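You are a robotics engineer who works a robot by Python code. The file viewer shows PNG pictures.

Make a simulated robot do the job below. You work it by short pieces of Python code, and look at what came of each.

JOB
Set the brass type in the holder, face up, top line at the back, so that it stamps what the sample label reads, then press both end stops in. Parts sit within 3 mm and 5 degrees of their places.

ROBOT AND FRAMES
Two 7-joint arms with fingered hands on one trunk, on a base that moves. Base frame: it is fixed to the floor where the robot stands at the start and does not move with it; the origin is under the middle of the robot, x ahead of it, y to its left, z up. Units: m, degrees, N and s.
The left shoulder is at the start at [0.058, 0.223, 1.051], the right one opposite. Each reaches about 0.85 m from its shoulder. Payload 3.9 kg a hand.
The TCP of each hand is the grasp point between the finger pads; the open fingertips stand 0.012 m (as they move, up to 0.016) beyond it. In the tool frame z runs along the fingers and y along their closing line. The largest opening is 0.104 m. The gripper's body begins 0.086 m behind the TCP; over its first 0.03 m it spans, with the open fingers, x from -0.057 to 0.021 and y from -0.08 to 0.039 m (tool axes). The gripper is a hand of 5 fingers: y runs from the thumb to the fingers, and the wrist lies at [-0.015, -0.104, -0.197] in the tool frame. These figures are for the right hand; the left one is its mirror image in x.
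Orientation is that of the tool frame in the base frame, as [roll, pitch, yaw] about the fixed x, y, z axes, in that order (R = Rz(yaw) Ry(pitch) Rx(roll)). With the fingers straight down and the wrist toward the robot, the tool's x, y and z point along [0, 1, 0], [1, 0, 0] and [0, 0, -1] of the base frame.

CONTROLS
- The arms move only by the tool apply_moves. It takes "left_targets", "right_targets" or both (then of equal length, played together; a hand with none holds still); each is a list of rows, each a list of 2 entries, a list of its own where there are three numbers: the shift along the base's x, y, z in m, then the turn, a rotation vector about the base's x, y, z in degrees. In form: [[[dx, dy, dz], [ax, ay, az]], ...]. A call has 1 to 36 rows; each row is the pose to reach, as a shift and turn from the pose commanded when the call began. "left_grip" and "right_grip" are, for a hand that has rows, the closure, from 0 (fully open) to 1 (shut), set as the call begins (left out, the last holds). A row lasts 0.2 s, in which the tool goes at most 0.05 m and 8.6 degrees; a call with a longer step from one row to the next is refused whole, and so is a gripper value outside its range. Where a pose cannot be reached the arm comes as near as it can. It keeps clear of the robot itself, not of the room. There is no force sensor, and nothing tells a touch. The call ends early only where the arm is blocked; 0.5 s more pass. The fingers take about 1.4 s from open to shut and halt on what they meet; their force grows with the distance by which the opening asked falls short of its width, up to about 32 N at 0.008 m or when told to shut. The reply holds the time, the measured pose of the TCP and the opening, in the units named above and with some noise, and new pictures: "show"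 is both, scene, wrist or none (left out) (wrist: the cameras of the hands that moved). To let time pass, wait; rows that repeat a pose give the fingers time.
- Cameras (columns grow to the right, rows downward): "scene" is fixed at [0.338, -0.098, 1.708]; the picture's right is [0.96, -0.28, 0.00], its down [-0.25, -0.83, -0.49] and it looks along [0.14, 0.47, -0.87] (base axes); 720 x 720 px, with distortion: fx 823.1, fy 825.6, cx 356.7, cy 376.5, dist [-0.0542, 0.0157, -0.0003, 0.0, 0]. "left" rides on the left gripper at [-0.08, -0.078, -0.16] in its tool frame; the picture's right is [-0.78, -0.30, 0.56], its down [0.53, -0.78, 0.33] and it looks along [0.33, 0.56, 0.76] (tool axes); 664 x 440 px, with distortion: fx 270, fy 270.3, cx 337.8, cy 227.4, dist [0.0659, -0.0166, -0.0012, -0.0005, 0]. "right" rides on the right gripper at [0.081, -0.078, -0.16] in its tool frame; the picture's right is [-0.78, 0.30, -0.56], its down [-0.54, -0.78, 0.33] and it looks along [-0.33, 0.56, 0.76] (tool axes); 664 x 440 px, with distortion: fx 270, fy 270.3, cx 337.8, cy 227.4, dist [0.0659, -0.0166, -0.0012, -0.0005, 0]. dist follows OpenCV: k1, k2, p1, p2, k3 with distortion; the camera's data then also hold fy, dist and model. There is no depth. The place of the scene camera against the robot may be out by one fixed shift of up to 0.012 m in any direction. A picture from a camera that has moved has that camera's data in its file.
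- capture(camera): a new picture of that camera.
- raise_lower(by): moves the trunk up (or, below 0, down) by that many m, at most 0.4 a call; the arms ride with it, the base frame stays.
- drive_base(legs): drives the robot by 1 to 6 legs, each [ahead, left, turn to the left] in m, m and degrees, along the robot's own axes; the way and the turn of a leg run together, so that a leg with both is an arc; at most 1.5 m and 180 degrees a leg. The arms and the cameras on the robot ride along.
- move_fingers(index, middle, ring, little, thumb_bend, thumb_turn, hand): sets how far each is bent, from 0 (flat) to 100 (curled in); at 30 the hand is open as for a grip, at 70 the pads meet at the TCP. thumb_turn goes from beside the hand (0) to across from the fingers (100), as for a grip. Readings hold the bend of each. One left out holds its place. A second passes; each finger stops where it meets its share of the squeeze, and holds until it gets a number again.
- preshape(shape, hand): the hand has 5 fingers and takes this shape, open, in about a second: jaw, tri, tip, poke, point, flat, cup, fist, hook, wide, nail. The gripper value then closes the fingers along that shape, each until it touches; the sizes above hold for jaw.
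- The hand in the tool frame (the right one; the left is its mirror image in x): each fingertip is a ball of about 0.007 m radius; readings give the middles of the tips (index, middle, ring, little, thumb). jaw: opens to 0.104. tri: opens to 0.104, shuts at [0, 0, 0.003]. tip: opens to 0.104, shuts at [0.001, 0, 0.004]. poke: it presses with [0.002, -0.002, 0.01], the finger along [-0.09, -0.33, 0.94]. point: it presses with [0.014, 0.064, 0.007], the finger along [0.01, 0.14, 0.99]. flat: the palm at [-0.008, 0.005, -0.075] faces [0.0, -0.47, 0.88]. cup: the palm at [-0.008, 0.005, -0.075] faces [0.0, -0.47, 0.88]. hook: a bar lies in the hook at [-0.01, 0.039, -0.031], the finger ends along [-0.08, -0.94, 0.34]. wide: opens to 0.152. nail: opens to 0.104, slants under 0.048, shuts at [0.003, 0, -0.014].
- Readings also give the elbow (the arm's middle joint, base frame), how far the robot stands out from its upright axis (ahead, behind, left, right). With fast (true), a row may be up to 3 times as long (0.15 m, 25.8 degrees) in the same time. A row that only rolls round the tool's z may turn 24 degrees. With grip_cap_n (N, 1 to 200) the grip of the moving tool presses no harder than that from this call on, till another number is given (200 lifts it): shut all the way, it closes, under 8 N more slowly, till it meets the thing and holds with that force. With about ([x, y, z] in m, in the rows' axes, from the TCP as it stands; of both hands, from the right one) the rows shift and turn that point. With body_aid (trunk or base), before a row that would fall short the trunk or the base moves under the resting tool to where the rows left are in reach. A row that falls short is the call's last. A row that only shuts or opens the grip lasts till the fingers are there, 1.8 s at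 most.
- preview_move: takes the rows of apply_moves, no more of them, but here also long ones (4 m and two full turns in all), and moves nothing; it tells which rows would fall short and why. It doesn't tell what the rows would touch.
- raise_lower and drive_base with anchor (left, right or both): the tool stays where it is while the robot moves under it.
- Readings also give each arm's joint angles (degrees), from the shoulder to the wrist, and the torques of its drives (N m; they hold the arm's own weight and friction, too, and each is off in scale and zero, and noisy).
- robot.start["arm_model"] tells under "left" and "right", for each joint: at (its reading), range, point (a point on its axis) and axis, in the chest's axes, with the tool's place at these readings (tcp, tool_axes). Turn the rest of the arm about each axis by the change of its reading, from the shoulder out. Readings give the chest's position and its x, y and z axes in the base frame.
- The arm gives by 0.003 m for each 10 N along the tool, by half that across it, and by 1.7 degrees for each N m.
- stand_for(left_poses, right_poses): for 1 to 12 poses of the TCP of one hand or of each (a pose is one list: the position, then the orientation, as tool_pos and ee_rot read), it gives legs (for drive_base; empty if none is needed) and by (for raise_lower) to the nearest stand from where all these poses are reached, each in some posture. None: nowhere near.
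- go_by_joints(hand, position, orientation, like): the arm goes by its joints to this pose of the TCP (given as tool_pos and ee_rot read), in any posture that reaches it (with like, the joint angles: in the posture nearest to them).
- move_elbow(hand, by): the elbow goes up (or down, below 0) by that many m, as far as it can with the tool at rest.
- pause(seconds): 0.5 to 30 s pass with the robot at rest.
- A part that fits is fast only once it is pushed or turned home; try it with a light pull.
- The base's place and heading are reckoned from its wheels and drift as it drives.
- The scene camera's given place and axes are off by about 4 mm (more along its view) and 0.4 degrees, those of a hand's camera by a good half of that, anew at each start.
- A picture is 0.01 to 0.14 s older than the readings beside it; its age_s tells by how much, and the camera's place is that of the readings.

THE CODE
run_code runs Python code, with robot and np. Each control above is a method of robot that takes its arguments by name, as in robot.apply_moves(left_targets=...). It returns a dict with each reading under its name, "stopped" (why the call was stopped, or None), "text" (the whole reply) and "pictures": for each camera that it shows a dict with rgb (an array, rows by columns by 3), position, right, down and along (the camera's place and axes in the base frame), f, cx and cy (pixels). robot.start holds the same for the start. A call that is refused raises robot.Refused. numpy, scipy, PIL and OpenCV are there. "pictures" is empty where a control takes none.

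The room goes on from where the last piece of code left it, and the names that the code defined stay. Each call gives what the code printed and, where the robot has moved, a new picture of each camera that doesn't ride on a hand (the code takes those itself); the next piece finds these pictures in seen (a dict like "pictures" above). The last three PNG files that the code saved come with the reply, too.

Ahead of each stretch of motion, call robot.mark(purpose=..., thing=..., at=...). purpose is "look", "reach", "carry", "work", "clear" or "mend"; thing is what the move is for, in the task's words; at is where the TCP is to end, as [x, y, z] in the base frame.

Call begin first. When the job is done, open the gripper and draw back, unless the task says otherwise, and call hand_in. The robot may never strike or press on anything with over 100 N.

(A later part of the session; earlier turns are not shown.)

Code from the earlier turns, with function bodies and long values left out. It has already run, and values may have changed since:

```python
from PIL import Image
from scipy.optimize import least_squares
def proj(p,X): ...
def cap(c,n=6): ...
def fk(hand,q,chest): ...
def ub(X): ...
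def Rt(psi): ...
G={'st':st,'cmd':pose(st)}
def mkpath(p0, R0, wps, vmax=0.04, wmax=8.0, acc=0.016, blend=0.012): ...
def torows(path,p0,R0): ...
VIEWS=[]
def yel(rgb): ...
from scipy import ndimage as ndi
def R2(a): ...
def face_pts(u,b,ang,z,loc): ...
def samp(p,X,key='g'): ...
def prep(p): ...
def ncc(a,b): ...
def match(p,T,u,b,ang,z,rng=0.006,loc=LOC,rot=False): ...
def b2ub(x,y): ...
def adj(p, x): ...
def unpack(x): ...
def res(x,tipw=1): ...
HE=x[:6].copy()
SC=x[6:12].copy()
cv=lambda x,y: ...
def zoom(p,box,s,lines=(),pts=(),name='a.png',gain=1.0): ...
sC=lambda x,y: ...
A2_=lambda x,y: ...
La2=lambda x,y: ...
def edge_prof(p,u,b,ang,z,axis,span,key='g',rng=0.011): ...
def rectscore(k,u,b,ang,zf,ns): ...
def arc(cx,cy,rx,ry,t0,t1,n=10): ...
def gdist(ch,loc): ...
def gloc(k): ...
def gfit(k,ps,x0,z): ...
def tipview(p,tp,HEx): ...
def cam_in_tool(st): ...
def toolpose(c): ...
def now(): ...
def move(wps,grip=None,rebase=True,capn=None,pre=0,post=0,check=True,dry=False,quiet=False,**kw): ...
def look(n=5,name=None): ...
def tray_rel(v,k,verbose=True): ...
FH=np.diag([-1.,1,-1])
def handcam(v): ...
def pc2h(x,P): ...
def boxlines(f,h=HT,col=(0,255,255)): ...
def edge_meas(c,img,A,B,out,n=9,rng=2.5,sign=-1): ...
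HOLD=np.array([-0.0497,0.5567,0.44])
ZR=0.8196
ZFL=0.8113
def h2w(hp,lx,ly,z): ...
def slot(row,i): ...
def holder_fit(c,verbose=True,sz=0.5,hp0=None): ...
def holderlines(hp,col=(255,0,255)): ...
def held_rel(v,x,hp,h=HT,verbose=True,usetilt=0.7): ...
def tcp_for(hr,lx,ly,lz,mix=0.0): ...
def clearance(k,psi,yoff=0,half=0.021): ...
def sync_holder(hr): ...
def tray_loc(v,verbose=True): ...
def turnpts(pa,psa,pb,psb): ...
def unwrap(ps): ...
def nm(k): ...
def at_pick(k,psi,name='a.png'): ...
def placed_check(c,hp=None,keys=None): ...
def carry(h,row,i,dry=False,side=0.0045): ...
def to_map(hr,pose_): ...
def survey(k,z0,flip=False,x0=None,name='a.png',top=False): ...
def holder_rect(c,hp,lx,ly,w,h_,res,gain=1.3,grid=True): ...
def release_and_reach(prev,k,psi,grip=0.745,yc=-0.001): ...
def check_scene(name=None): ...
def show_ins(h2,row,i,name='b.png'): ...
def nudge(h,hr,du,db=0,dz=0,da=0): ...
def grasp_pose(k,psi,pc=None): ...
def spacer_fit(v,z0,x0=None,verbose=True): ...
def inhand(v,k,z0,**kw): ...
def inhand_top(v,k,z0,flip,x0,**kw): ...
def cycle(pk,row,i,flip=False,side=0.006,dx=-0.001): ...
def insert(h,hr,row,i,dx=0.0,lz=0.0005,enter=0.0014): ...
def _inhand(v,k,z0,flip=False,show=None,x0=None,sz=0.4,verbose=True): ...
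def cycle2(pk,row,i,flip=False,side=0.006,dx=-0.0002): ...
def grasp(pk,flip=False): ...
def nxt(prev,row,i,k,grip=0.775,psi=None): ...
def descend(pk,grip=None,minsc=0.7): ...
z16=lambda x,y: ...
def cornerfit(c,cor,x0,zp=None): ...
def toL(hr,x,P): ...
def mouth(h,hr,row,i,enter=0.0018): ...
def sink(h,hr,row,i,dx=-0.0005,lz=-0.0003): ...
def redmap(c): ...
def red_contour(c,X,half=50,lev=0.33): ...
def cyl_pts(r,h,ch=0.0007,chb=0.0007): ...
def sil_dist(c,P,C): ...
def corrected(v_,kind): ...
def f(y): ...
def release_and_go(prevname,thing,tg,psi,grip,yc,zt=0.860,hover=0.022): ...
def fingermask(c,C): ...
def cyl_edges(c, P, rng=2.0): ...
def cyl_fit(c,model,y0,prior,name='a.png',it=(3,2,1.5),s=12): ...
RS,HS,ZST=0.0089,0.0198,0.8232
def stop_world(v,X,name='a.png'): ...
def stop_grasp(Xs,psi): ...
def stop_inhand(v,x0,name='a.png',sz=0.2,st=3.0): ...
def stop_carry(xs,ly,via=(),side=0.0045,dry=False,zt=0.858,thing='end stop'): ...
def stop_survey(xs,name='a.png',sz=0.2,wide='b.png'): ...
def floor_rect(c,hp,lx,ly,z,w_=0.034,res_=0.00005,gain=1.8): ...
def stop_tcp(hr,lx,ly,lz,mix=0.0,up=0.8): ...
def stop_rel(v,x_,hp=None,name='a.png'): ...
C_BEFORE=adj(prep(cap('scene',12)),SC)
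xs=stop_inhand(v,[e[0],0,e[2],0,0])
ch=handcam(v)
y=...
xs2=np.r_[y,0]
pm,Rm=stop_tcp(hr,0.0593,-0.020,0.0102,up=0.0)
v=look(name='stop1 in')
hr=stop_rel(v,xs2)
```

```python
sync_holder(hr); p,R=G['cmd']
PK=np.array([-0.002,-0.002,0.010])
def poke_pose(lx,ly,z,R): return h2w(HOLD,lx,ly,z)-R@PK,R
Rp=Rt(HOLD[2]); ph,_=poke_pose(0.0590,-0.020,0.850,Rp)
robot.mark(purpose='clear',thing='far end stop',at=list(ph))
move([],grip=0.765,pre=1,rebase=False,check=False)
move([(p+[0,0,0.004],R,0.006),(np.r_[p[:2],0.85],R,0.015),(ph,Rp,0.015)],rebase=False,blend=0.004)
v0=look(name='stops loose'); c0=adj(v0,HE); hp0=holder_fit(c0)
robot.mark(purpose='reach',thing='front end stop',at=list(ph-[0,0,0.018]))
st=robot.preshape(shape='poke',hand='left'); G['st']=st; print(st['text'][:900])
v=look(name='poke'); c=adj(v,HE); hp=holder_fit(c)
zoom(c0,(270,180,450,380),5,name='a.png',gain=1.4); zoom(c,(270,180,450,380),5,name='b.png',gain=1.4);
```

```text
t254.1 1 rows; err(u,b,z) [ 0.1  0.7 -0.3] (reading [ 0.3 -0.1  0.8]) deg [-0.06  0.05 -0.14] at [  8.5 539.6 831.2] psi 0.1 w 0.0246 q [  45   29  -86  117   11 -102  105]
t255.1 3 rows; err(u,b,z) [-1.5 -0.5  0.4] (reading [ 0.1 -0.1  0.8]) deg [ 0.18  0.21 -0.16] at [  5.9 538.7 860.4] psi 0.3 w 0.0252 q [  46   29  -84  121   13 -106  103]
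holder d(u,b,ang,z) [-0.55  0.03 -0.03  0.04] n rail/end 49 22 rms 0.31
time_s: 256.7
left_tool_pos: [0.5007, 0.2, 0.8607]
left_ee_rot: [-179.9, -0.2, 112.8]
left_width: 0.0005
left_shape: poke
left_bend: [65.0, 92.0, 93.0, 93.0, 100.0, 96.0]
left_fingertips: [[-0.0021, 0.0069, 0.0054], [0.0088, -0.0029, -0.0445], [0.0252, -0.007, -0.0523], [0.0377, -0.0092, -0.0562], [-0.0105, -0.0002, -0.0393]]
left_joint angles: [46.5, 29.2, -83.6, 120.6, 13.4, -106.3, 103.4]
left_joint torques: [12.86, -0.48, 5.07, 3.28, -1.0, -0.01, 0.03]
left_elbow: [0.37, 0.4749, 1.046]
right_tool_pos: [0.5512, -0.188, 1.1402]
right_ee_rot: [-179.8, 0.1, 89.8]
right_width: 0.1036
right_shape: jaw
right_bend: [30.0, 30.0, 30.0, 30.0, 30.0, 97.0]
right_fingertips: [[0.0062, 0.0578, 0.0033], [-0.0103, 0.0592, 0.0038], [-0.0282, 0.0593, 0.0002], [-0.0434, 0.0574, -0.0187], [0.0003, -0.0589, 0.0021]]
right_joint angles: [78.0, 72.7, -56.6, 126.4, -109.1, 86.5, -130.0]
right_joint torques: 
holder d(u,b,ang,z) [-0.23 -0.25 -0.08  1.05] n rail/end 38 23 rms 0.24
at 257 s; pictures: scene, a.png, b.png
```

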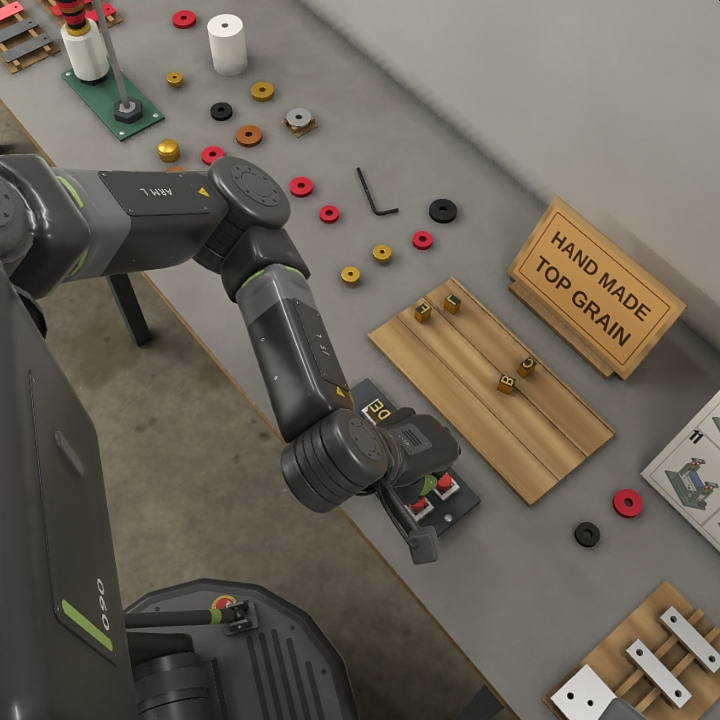

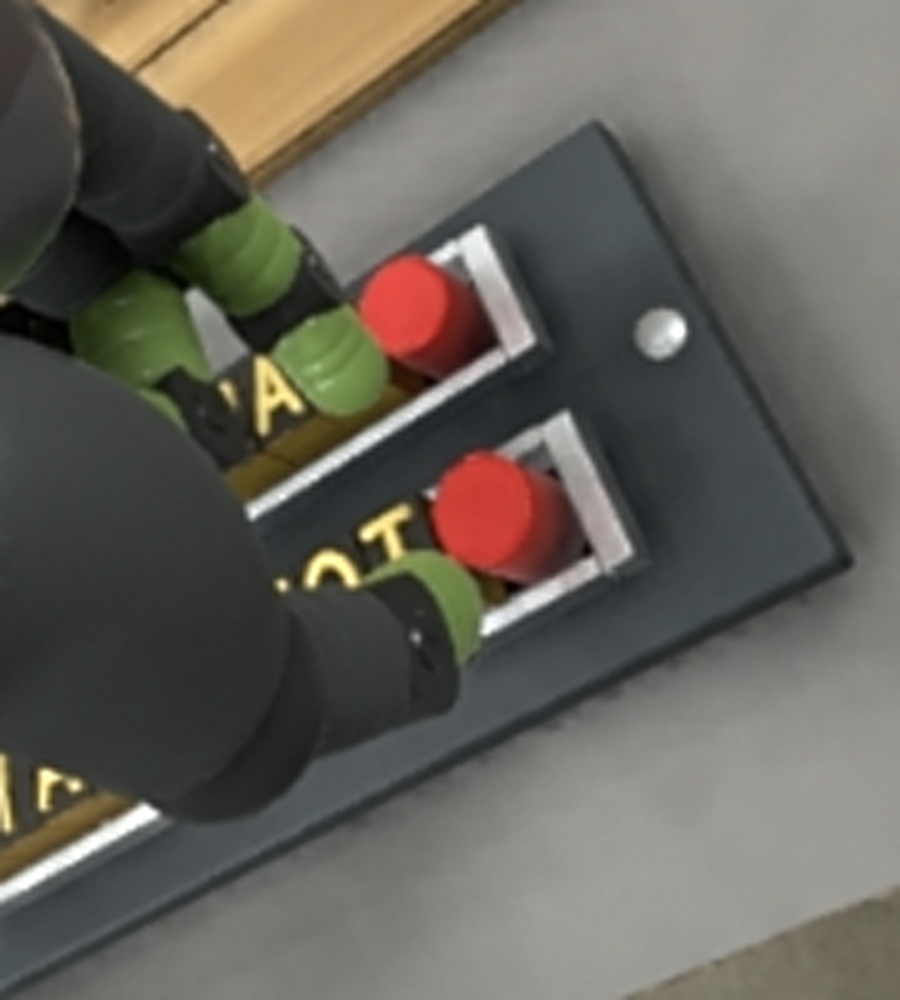

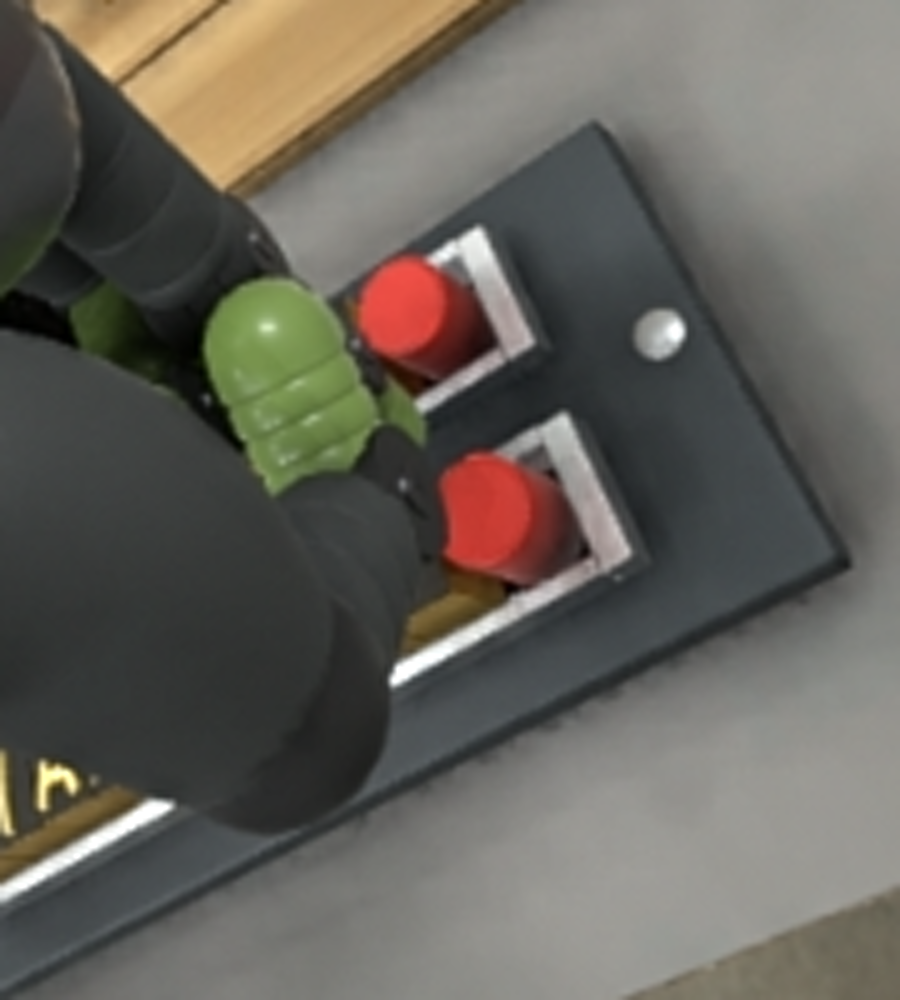

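```python
r_=robot.capture(camera='left'); print({k:r_[k] for k in r_ if k.startswith('left_') and k in('left_bend','left_fingertips','left_width','left_shape')}, list(r_.keys())[:8])
def top_edges(c,P,rng=1.5):
    top=proj(c,(P[:48]+P[48:96])/2); T=np.roll(top,-1,0)-np.roll(top,1,0); N=np.c_[T[:,1],-T[:,0]]; N/=np.linalg.norm(N,axis=1)[:,None]
    if ((top-top.mean(0))*N).sum()<0: N=-N
    t=np.arange(-rng-2,rng+2.01,0.1); a=c['rgbf']; S_=lambda im:ndi.map_coordinates(im,[top[:,None,1]+t*N[:,None,1],top[:,None,0]+t*N[:,None,0]],order=3)
    g=S_(a[...,0]-a[...,1]); d=-np.gradient(g,axis=1); m=abs(t)<=rng; i0=np.argmax(m); out=[]
    ref=np.median(g[:,0])
    for i in range(48):
        j=i0+d[i][m].argmax()
        if g[i,0]<0.75*ref or j in(i0,i0+m.sum()-1) or d[i,j]<0.006*ref: continue
        out.append(top[i]+t[j]*N[i])
    return np.array(out)
def top_fit(c,hp,ly,lz0=0.0205,show=None):
    y=np.array([58.7,ly*1e3,8.5])
    mod=lambda y:h2w(hp,y[0]/1e3,y[1]/1e3,ZFL+hp[3]-ZR+lz0)+cyl_pts(y[2]/1e3+0.00035,HS)
    for rng in (2.5,1.5,1.2):
        E=top_edges(c,mod(y),rng); o=least_squares(lambda y:sil_dist(c,(mod(y)[:48]+mod(y)[48:96])/2,E)/0.3,y,loss='soft_l1'); y=o.x
    X=h2w(hp,y[0]/1e3,y[1]/1e3,ZFL+hp[3]-ZR+lz0); d=X-c['position']; dl=np.r_[ub(d)@R2(hp[2]),d[2]]; dl/=dl[2]
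    print('  top at lz',lz0*1e3,y.round(2),'n',len(E),'per mm of height',dl[:2].round(2)); return y,dl
for cc,hh in ((c0,hp0),(c,hp)):
    for ly in (0.020,-0.020): top_fit(cc,hh,ly)
print('scene'); hps=np.r_[HOLD,ZR]; top_fit(C_BEFORE,hps,0.020)
cs=adj(prep(cap('scene',12)),SC); C_LOOSE=cs; top_fit(cs,hps,0.020)
```

```text
{} ['stopped', 'text', 'taken', 'pictures']
  top at lz 20.5 [59.25 20.24  8.92] n 48 per mm of height [ 0.41 -0.62]
  top at lz 20.5 [ 58.64 -19.38   9.01] n 48 per mm of height [ 0.41 -0.41]
  top at lz 20.5 [59.18 20.13  8.89] n 48 per mm of height [ 0.41 -0.62]
  top at lz 20.5 [ 58.88 -19.33   8.94] n 39 per mm of height [ 0.41 -0.41]
scene
  top at lz 20.5 [59.11 20.36  8.84] n 48 per mm of height [ 0.24 -0.36]
  top at lz 20.5 [59.32 20.31  8.76] n 32 per mm of height [ 0.24 -0.36]
at 257 s; pictures: none, as the robot has not moved
```

```python
print(r_['text'])
v=look(name='poke2'); ch=handcam(v)
def ballring(ch,X,r=0.007):
    d=X-ch['position']; d/=np.linalg.norm(d); a=np.cross(d,[0,0,1]); a/=np.linalg.norm(a); b=np.cross(d,a); t=np.linspace(0,2*np.pi,40)
    return X+r*(np.cos(t)[:,None]*a+np.sin(t)[:,None]*b)
a_=zoom(ch,(300,220,400,320),8,lines=[(ballring(ch,FH@np.array([-0.0021,0.0069,0.0054])),(0,255,255)),(ballring(ch,FH@np.array([-0.0026,0.0003,0.0034])),(255,255,0))],name=None,gain=1.6)
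ch0_=handcam(v0); b_=zoom(ch0_,(300,220,400,320),8,lines=[(ballring(ch0_,FH@np.array([0.0,0.0194,0.004])),(0,255,255))],name=None,gain=1.6)
Image.fromarray(np.hstack([a_,b_])).save('a.png')
cs=C_LOOSE; p,R=toolpose(v)
zoom(cs,(385,450,475,540),10,lines=[(ballring(cs,p+R@np.array([-0.0021,0.0069,0.0054])),(0,255,255)),(ballring(cs,p+R@np.array([-0.0026,0.0003,0.0034])),(255,255,0))],name='b.png',gain=1.6);
```

```text
taken
at 257 s; pictures: a.png, b.png
```

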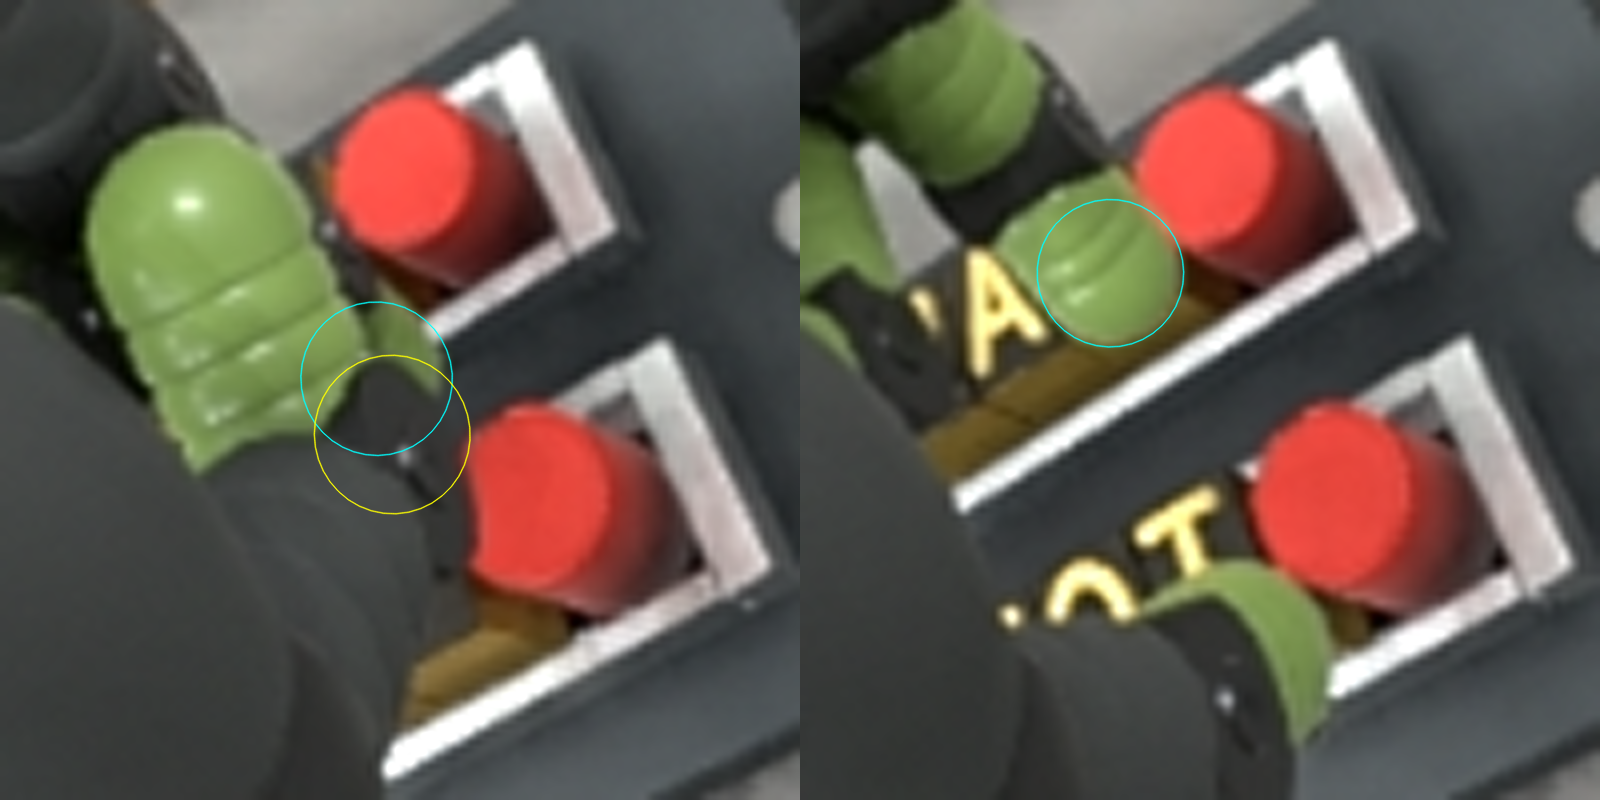

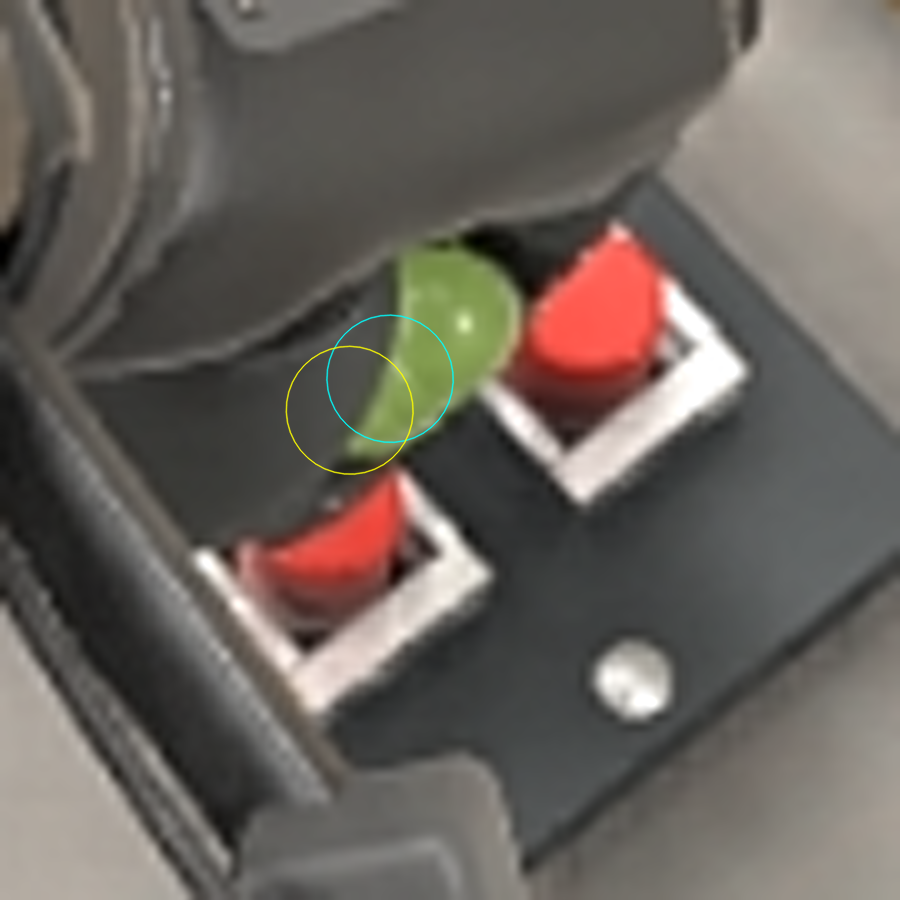

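```python
c=adj(v,HE); hp=holder_fit(c); p,R=toolpose(v); sync_holder(dict(hp=hp,p=p,R=R))
ZTOP=ZFL+0.0203
def press_pose(ly,tip,dz): return h2w(HOLD,0.0592,ly,ZTOP+0.007+dz)-Rp@np.array(tip),Rp
tip=[-0.002,0.005,0.005]
move([(*press_pose(-0.0197,tip,0.005),0.008)],rebase=False,capn=200,check=False)
st=G['st']; print(st['left_bend'],st['left_fingertips'],st['left_joint torques'])
def tip_rel(v,tip,hp=None):
    c=adj(v,HE); hp=holder_fit(c) if hp is None else hp; p,R=toolpose(v); X=p+R@np.array(tip)
    L=np.r_[(ub(X)-hp[:2])@R2(hp[2]),X[2]-(hp[3]-ZR)-ZFL-0.007]; print('  fingertip underside in holder',(L*1e3).round(1),'tcp z',round((p[2]-hp[3]+ZR)*1e3,1)); return dict(hp=hp,p=p,R=R,L=L,c=c)
v=look(name='over front stop'); hr=tip_rel(v,st['left_fingertips'][0]); ch=handcam(v)
zoom(ch,(300,220,420,340),8,lines=[(ballring(ch,FH@np.array(st['left_fingertips'][0])),(0,255,255))],name='a.png',gain=1.6);
```

```text
holder d(u,b,ang,z) [-0.23 -0.25 -0.08  1.05] n rail/end 38 23 rms 0.24
t257.7 2 rows; err(u,b,z) [ 1.4 -0.8  0.3] (reading [ 2.  -0.9  0.8]) deg [ 0.03 -0.37  0.26] at [  9.1 531.6 848.9] psi 0.7 w 0.0005 q [  45   28  -85  120   11 -106  105]
[71.0, 93.0, 95.0, 96.0, 100.0, 100.0] [[-0.0028, 0.0, 0.0026], [0.0086, -0.0027, -0.047], [0.0251, -0.0069, -0.0551], [0.0374, -0.0095, -0.0622], [-0.0056, -0.0031, -0.041]] [12.74, 0.04, 5.35, 3.37, -1.04, -0.12, 0.06]
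holder d(u,b,ang,z) [-0.26 -0.98 -0.1   0.21] n rail/end 25 22 rms 0.31
  fingertip underside in holder [ 61.7 -24.4  27.8] tcp z 848.7
at 258 s; pictures: scene, a.png
```

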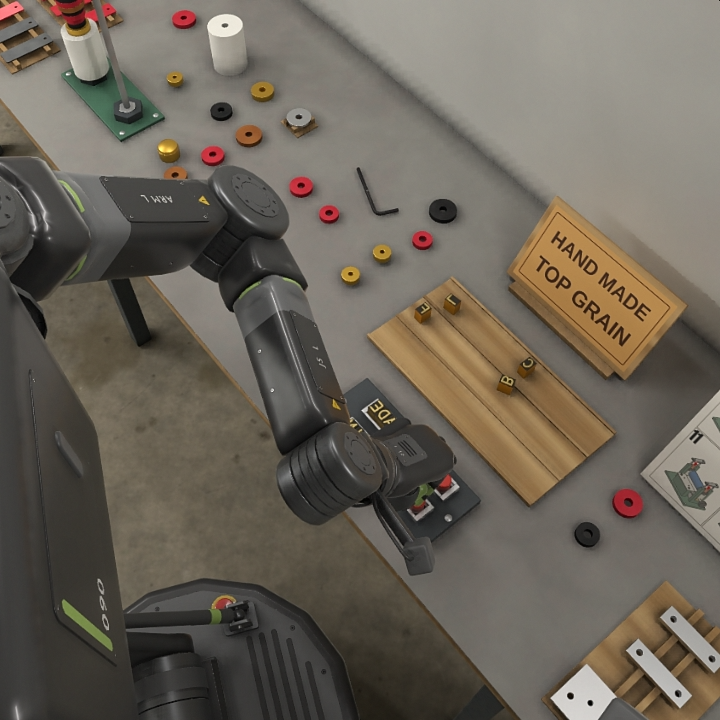

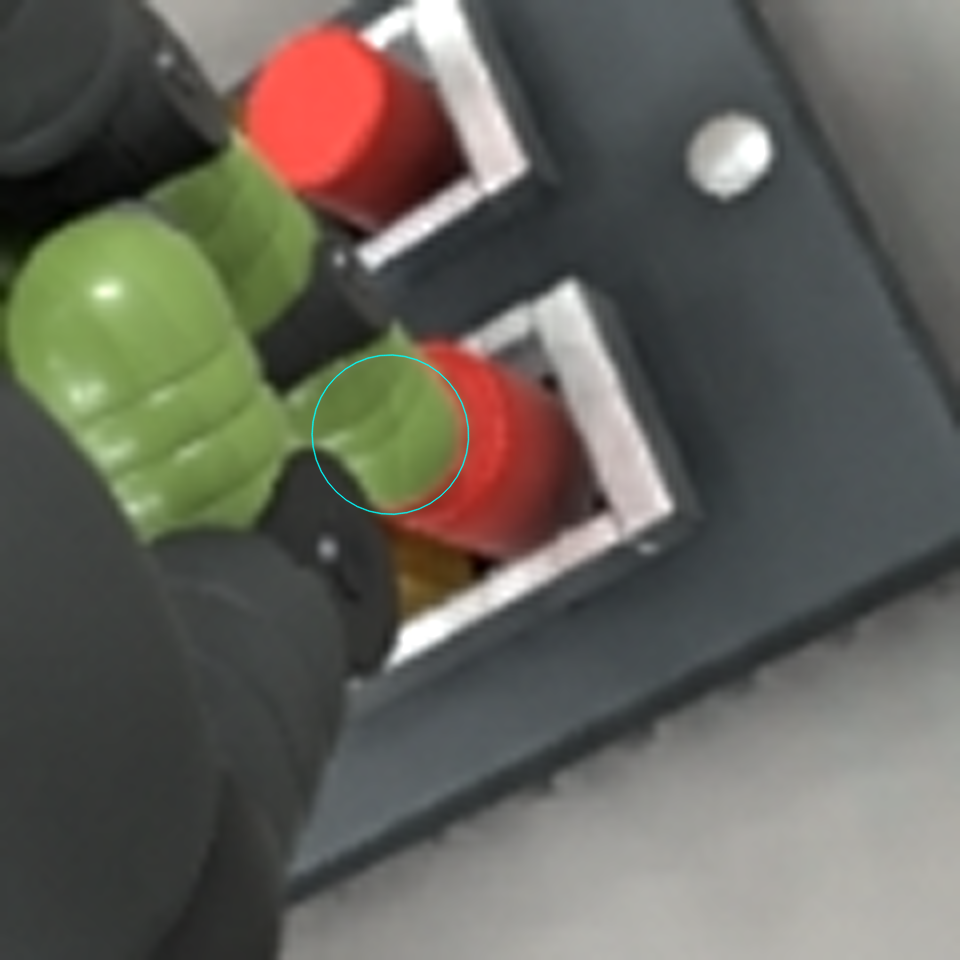

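```python
sync_holder(hr); tip=[-0.0026,0.0003,0.003]; T0=np.array(st['left_joint torques'])
pa,_=press_pose(-0.0192,tip,0.003); pb,_=press_pose(-0.0192,tip,-0.008)
robot.mark(purpose='work',thing='front end stop',at=list(pb))
move([(pa,Rp,0.005),(pb,Rp,0.003)],rebase=False,blend=0.001,post=2,check=False)
def force_est(st,T0):
    q=np.array(st['left_joint angles']); chest=(np.array(st['chest position']),np.array(st['chest axes']))
    p_=fk('left',q,chest)[0]; J=np.array([(fk('left',q+np.eye(7)[i]*0.01,chest)[0]-p_)/np.radians(0.01) for i in range(7)])
    dT=np.array(st['left_joint torques'])-T0; print('  dT',dT.round(2),'Jz',J[:,2].round(3),'force (on the stop)',np.linalg.lstsq(J,dT,rcond=None)[0].round(1))
st=G['st']; print(st['left_bend'],st['left_fingertips'][0]); force_est(st,T0)
v=look(name='press front'); h2=tip_rel(v,st['left_fingertips'][0]); ch=handcam(v); print('commanded z',G['cmd'][0][2])
zoom(ch,(300,220,420,340),8,lines=[(ballring(ch,FH@np.array(st['left_fingertips'][0])),(0,255,255))],name='a.png',gain=1.6);
```

```text
t259.5 8 rows; err(u,b,z) [0.1 1.4 8.8] (reading [2.4 0.6 7.6]) deg [-0.16 -0.58 -0.19] at [  7.2 539.1 842.4] psi 0.2 w 0.0005 q [  45   29  -85  118   11 -103  105]
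[72.0, 93.0, 95.0, 96.0, 100.0, 100.0] [-0.0029, -0.0009, 0.0018]
  dT [-7.54  0.48 -5.33 -2.83  2.7   0.42 -0.13] Jz [ 0.353 -0.091  0.254  0.192 -0.108 -0.014  0.01 ] force (on the stop) [ -2.4  -1.7 -18.7]
holder d(u,b,ang,z) [-0.69  0.14 -0.1   1.14] n rail/end 28 22 rms 0.35
  fingertip underside in holder [ 60.4 -19.   21.1] tcp z 841.2
commanded z 0.8336
at 260 s; pictures: scene, a.png
```

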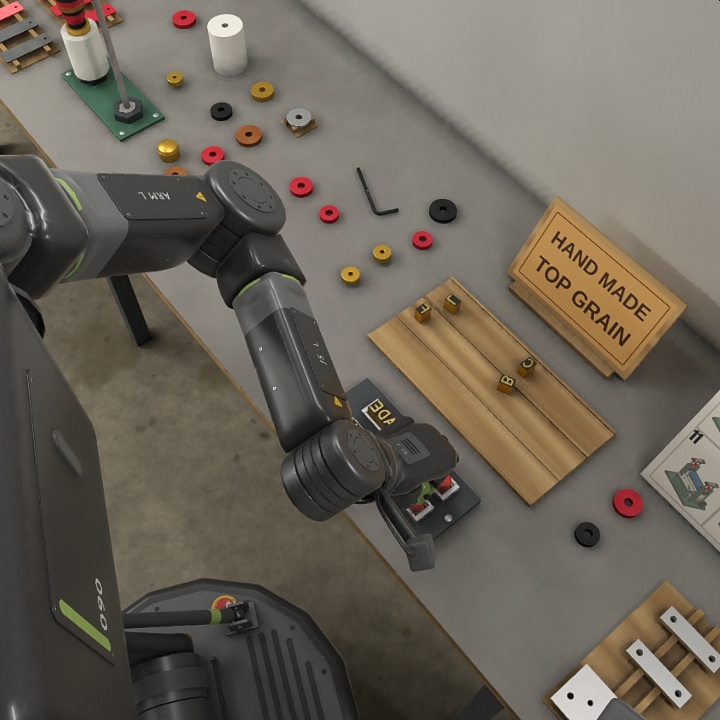

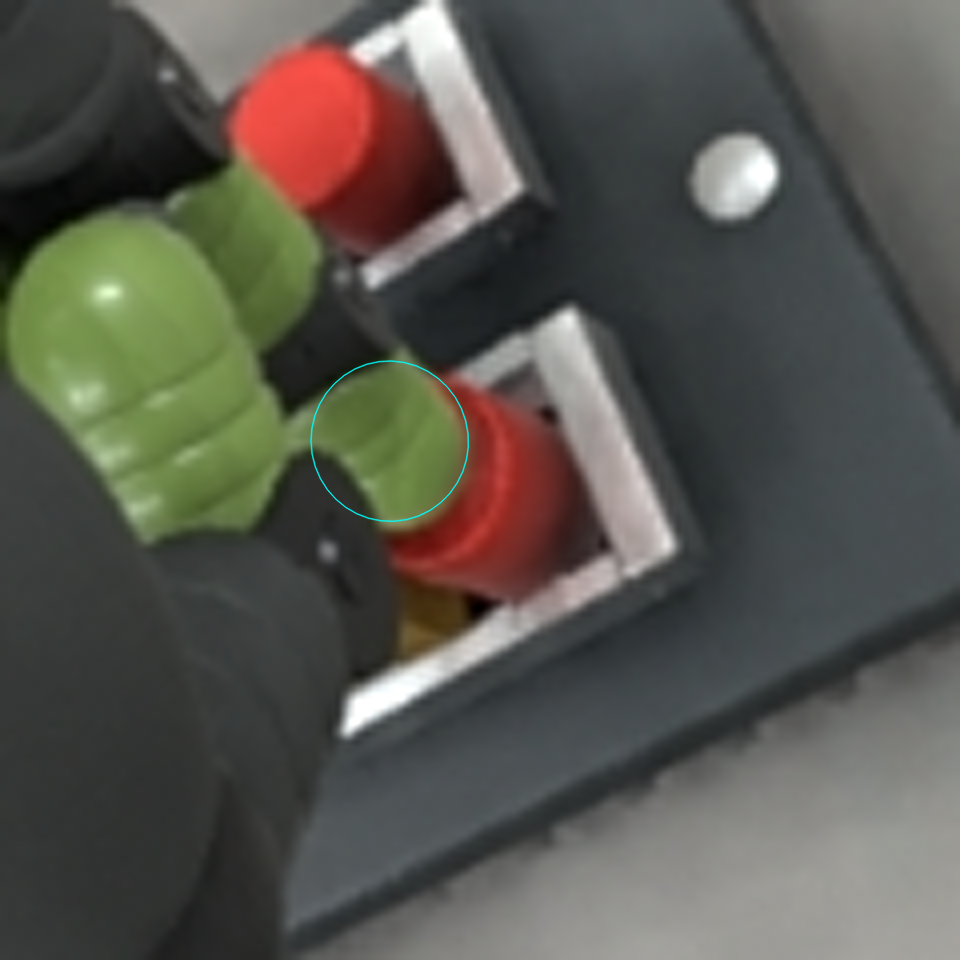

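```python
vp=[q for q in VIEWS if q.get('name')=='over front stop'][-1]
ims=[]
for vv in (v0,vp,v):
    cc=adj(vv,HE); hh=holder_fit(cc,sz=1.0)
    ims.append(np.vstack([floor_rect(cc,hh,0.059,ly,ZFL+0.020,w_=0.030,res_=0.00006,gain=1.5) for ly in (0.020,-0.020)]))
Image.fromarray(np.hstack(ims)).save('a.png')
```

```text
holder d(u,b,ang,z) [-0.43 -0.13 -0.06  0.43] n rail/end 49 23 rms 0.35
holder d(u,b,ang,z) [ 0.09 -1.4  -0.15  1.21] n rail/end 25 23 rms 0.31
holder d(u,b,ang,z) [-0.08 -0.53 -0.15  2.87] n rail/end 28 23 rms 0.34
at 260 s; pictures: a.png
```

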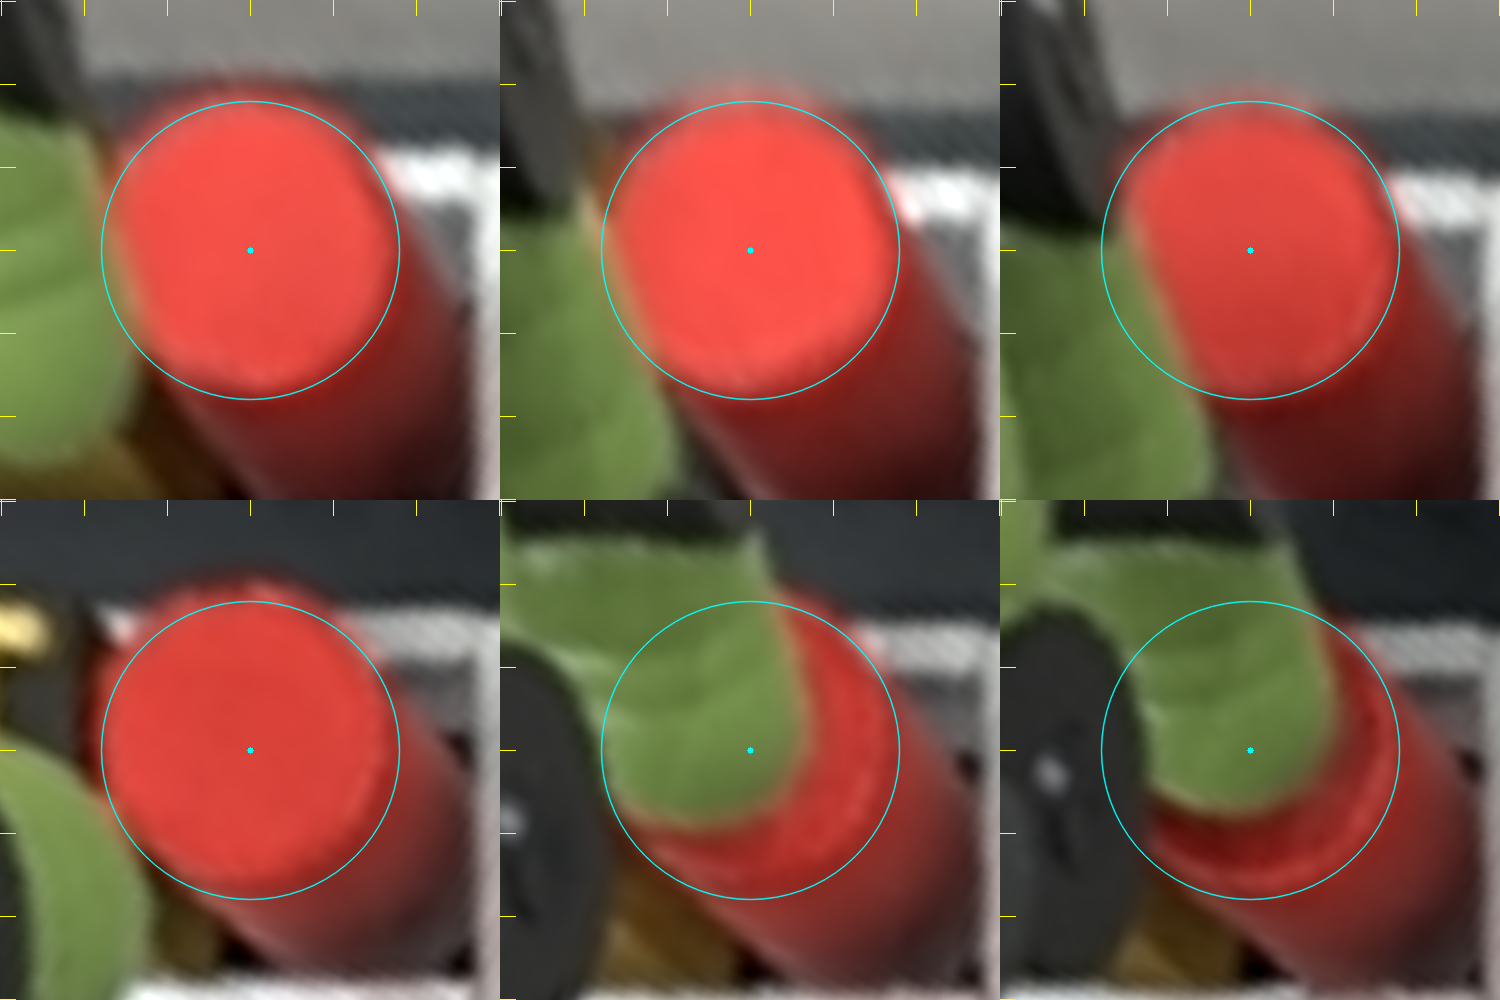

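```python
p,R=G['cmd']
try:
    move([(p-[0,0,0.005],R,0.003)],rebase=False,post=2,check=False)
except RuntimeError as e: print(str(e)[:600])
st=G['st']; print(st['left_bend'],st['left_fingertips'][0]); force_est(st,T0)
v2=look(name='press front 2'); h2=tip_rel(v2,st['left_fingertips'][0])
ims=[]
for vv in (vp,v,v2):
    cc=adj(vv,HE); hh=holder_fit(cc,sz=1.0)
    ims.append(np.vstack([floor_rect(cc,hh,0.059,ly,ZFL+0.020,w_=0.030,res_=0.00006,gain=1.5) for ly in (0.020,-0.020)]))
Image.fromarray(np.hstack(ims)).save('a.png')
```

```text
t260.5 4 rows; err(u,b,z) [ 2.2  2.6 12.1] (reading [ 1.7  3.2 13.2]) deg [-0.46 -0.82 -0.03] at [  9.3 540.2 840.7] psi 0.4 w 0.0005 q [  45   29  -85  118   11 -103  105]
[73.0, 93.0, 95.0, 96.0, 100.0, 100.0] [-0.0027, -0.0043, 0.0008]
  dT [-11.72   0.71  -8.09  -3.32   4.36   0.64  -0.17] Jz [ 0.355 -0.091  0.256  0.193 -0.109 -0.013  0.01 ] force (on the stop) [ -6.4  -2.  -25.7]
holder d(u,b,ang,z) [ 1.65 -0.48 -0.03 -0.08] n rail/end 28 21 rms 0.16
  fingertip underside in holder [ 59.9 -20.7  21.7] tcp z 840.8
holder d(u,b,ang,z) [ 0.09 -1.4  -0.15  1.21] n rail/end 25 23 rms 0.31
holder d(u,b,ang,z) [-0.08 -0.53 -0.15  2.87] n rail/end 28 23 rms 0.34
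holder d(u,b,ang,z) [ 1.9  -0.75 -0.04  0.65] n rail/end 27 22 rms 0.27
at 261 s; pictures: scene, a.png
```

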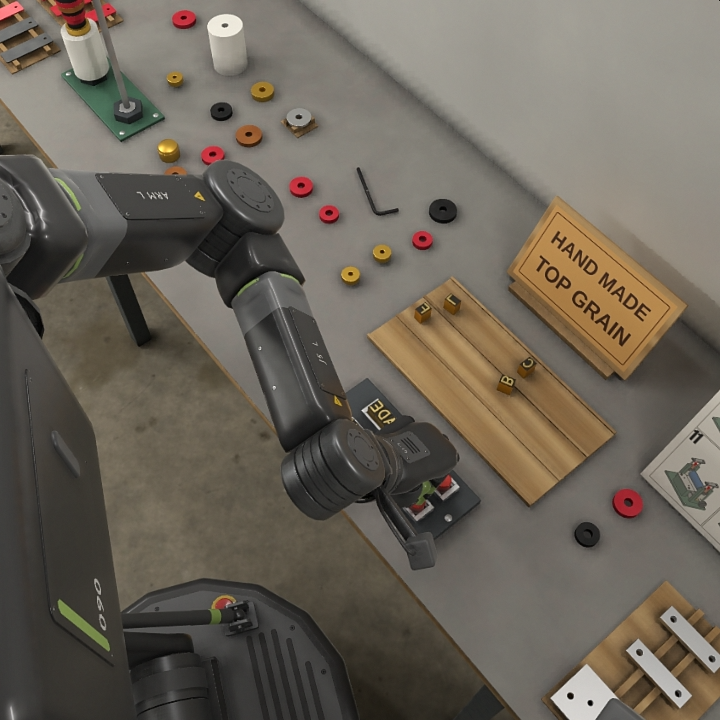

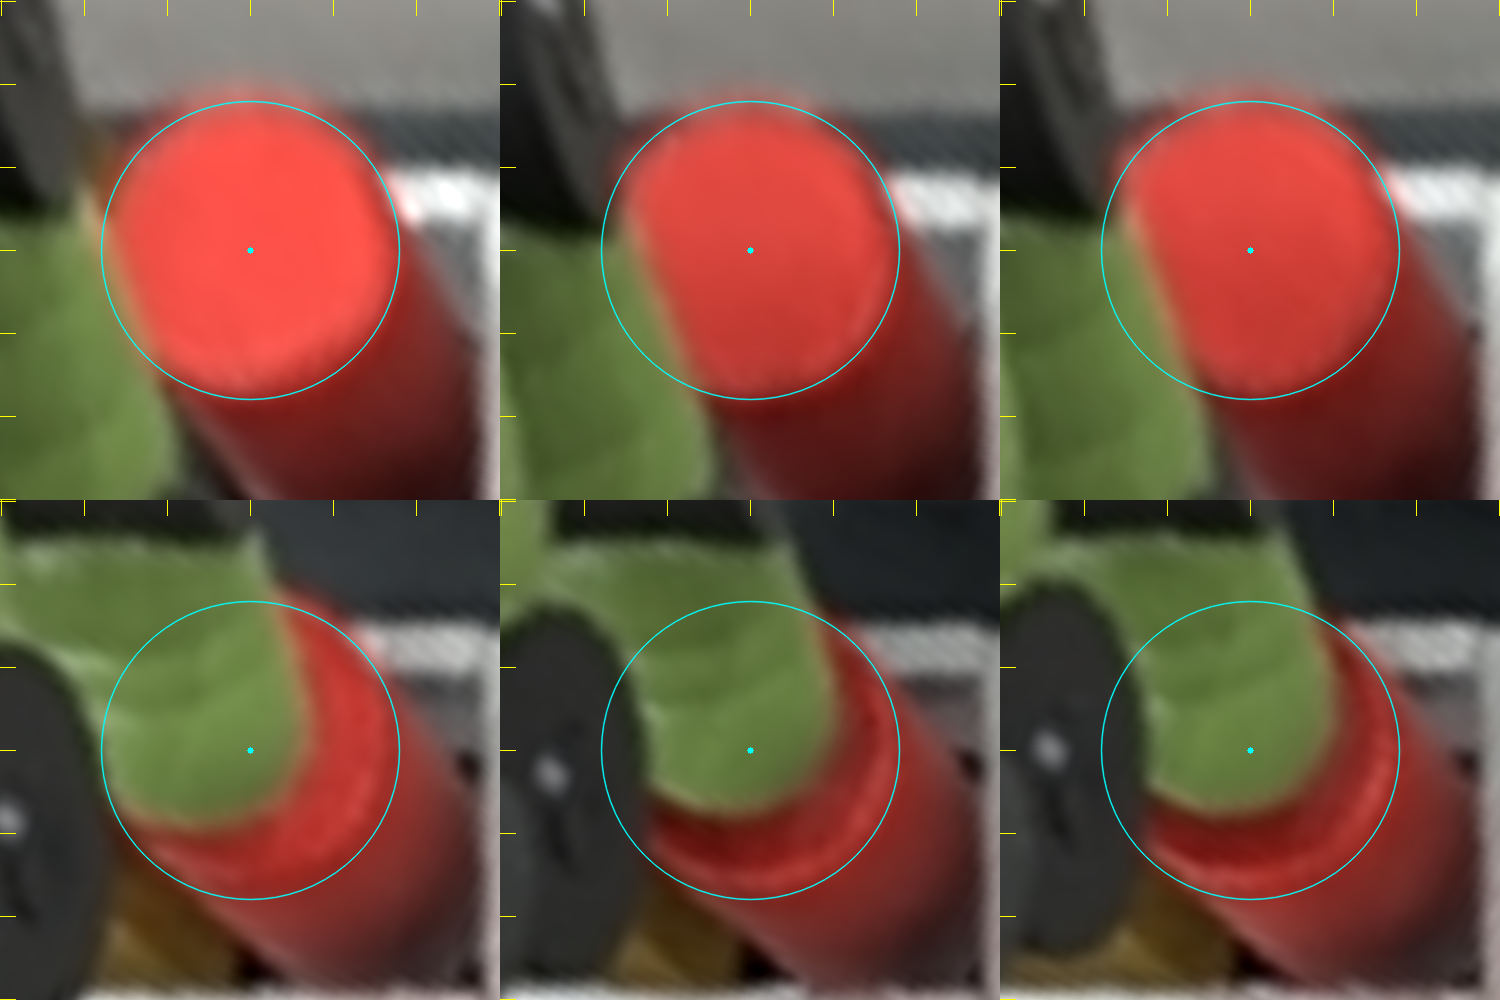

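```python
up,_=press_pose(-0.0192,tip,0.010); ov,_=press_pose(0.0205,tip,0.010); pa,_=press_pose(0.0205,tip,0.002); pb,_=press_pose(0.0205,tip,-0.013)
robot.mark(purpose='reach',thing='back end stop',at=list(pa))
move([(up,Rp,0.012),(ov,Rp,0.02),(pa+[0,0,0.002],Rp,0.008)],rebase=False,blend=0.004,check=False)
st=G['st']; T0=np.array(st['left_joint torques']); print(st['left_bend'],st['left_fingertips'][0])
v3=look(name='over back stop'); hr=tip_rel(v3,tip)
ims=[]
for vv in (v0,v3):
    cc=adj(vv,HE); hh=holder_fit(cc)
    ims.append(np.vstack([floor_rect(cc,hh,0.059,ly,ZFL+0.020,w_=0.030,res_=0.00006,gain=1.5) for ly in (0.020,-0.020)]))
    top_fit(cc,hh,-0.020,0.020)
Image.fromarray(np.hstack(ims)).save('a.png'); zoom(hr['c'],(270,200,450,400),5,name='b.png',gain=1.4);
```

```text
t262.2 6 rows; err(u,b,z) [-0.6 -0.5 -1.1] (reading [-1.3 -1.2 -0.3]) deg [ 0.2   0.22 -0.2 ] at [  6.1 576.9 844.5] psi 0.2 w 0.0005 q [ 48  31 -83 114  15 -99 101]
[71.0, 93.0, 95.0, 96.0, 100.0, 100.0] [-0.0027, -0.001, 0.0029]
holder d(u,b,ang,z) [ 0.22  0.69 -0.06  0.32] n rail/end 70 22 rms 0.17
  fingertip underside in holder [58.3 19.4 22.8] tcp z 844.1
holder d(u,b,ang,z) [-0.55  0.03 -0.03  0.04] n rail/end 49 22 rms 0.31
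  top at lz 20.0 [ 58.43 -19.18   9.03] n 48 per mm of height [ 0.41 -0.41]
holder d(u,b,ang,z) [ 0.22  0.69 -0.06  0.32] n rail/end 70 22 rms 0.17
  top at lz 20.0 [ 58.77 -19.75   8.95] n 48 per mm of height [ 0.45 -0.23]
at 262 s; pictures: scene, a.png, b.png
```

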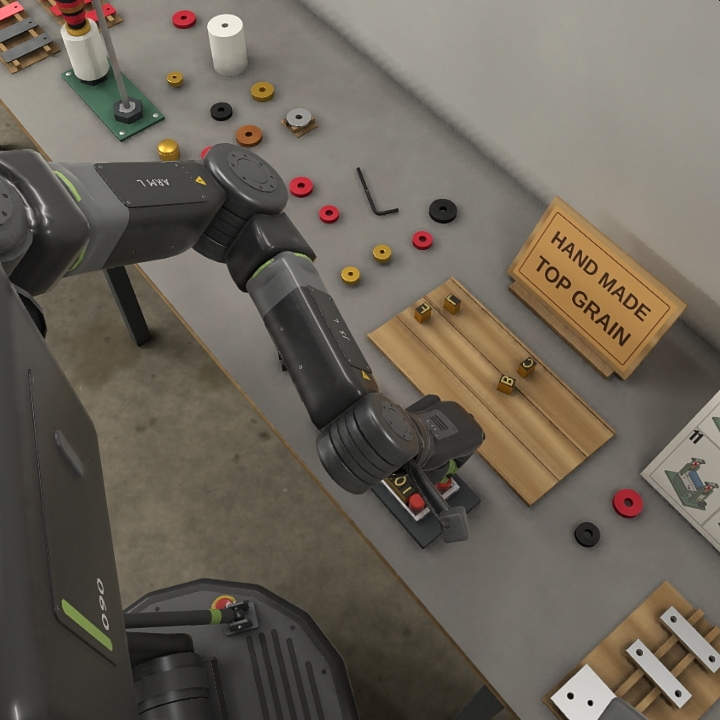

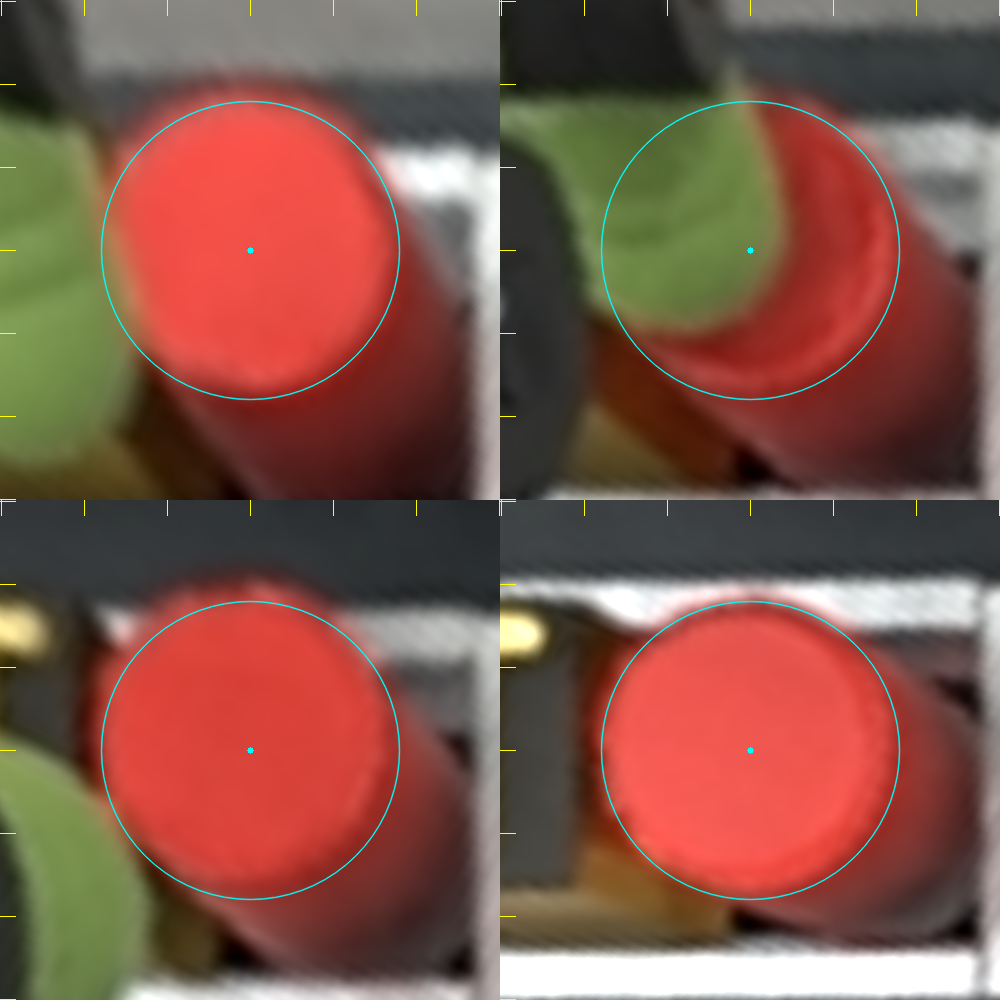

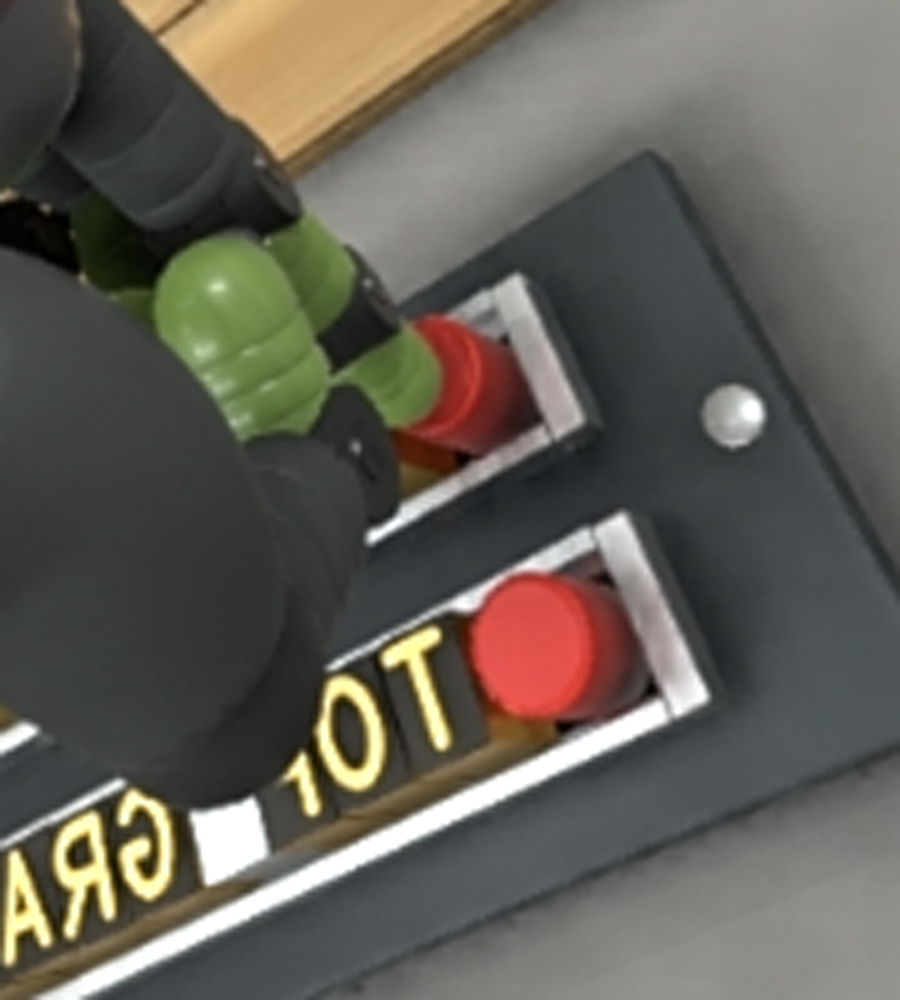

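```python
sync_holder(hr)
robot.mark(purpose='work',thing='back end stop',at=list(pb))
try:
    move([(pa-[0,0,0.002],Rp,0.003),(pb,Rp,0.003)],rebase=False,blend=0.001,post=3,check=False)
except RuntimeError as e: print(str(e)[:600])
st=G['st']; print(st['left_bend'],st['left_fingertips'][0]); force_est(st,T0)
v4=look(name='press back'); h2=tip_rel(v4,st['left_fingertips'][0])
ims=[]
for vv in (v3,v4):
    cc=adj(vv,HE); hh=holder_fit(cc,sz=1.0)
    ims.append(np.vstack([floor_rect(cc,hh,0.059,ly,ZFL+0.020,w_=0.030,res_=0.00006,gain=1.5) for ly in (0.020,-0.020)]))
Image.fromarray(np.hstack(ims)).save('a.png')
```

```text
t264.4 9 rows; err(u,b,z) [ 1.5  2.6 12.8] (reading [ 1.9  2.3 12.6]) deg [-0.62 -0.7   0.05] at [  8.3 579.9 841.4] psi 0.5 w 0.0005 q [ 47  31 -83 113  14 -97 101]
[72.0, 93.0, 95.0, 96.0, 100.0, 100.0] [-0.0028, -0.0027, 0.0024]
  dT [-9.14 -0.18 -5.26 -3.35  3.03  0.9  -0.14] Jz [ 0.392 -0.078  0.276  0.186 -0.109 -0.006  0.01 ] force (on the stop) [  0.   -3.5 -22.4]
holder d(u,b,ang,z) [ 0.79  0.23 -0.05  0.67] n rail/end 75 22 rms 0.23
  fingertip underside in holder [60.2 19.9 20.1] tcp z 840.7
holder d(u,b,ang,z) [ 0.24  0.68 -0.05  0.37] n rail/end 70 22 rms 0.17
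holder d(u,b,ang,z) [ 0.82  0.21 -0.05  0.75] n rail/end 75 22 rms 0.23
at 264 s; pictures: scene, a.png
```

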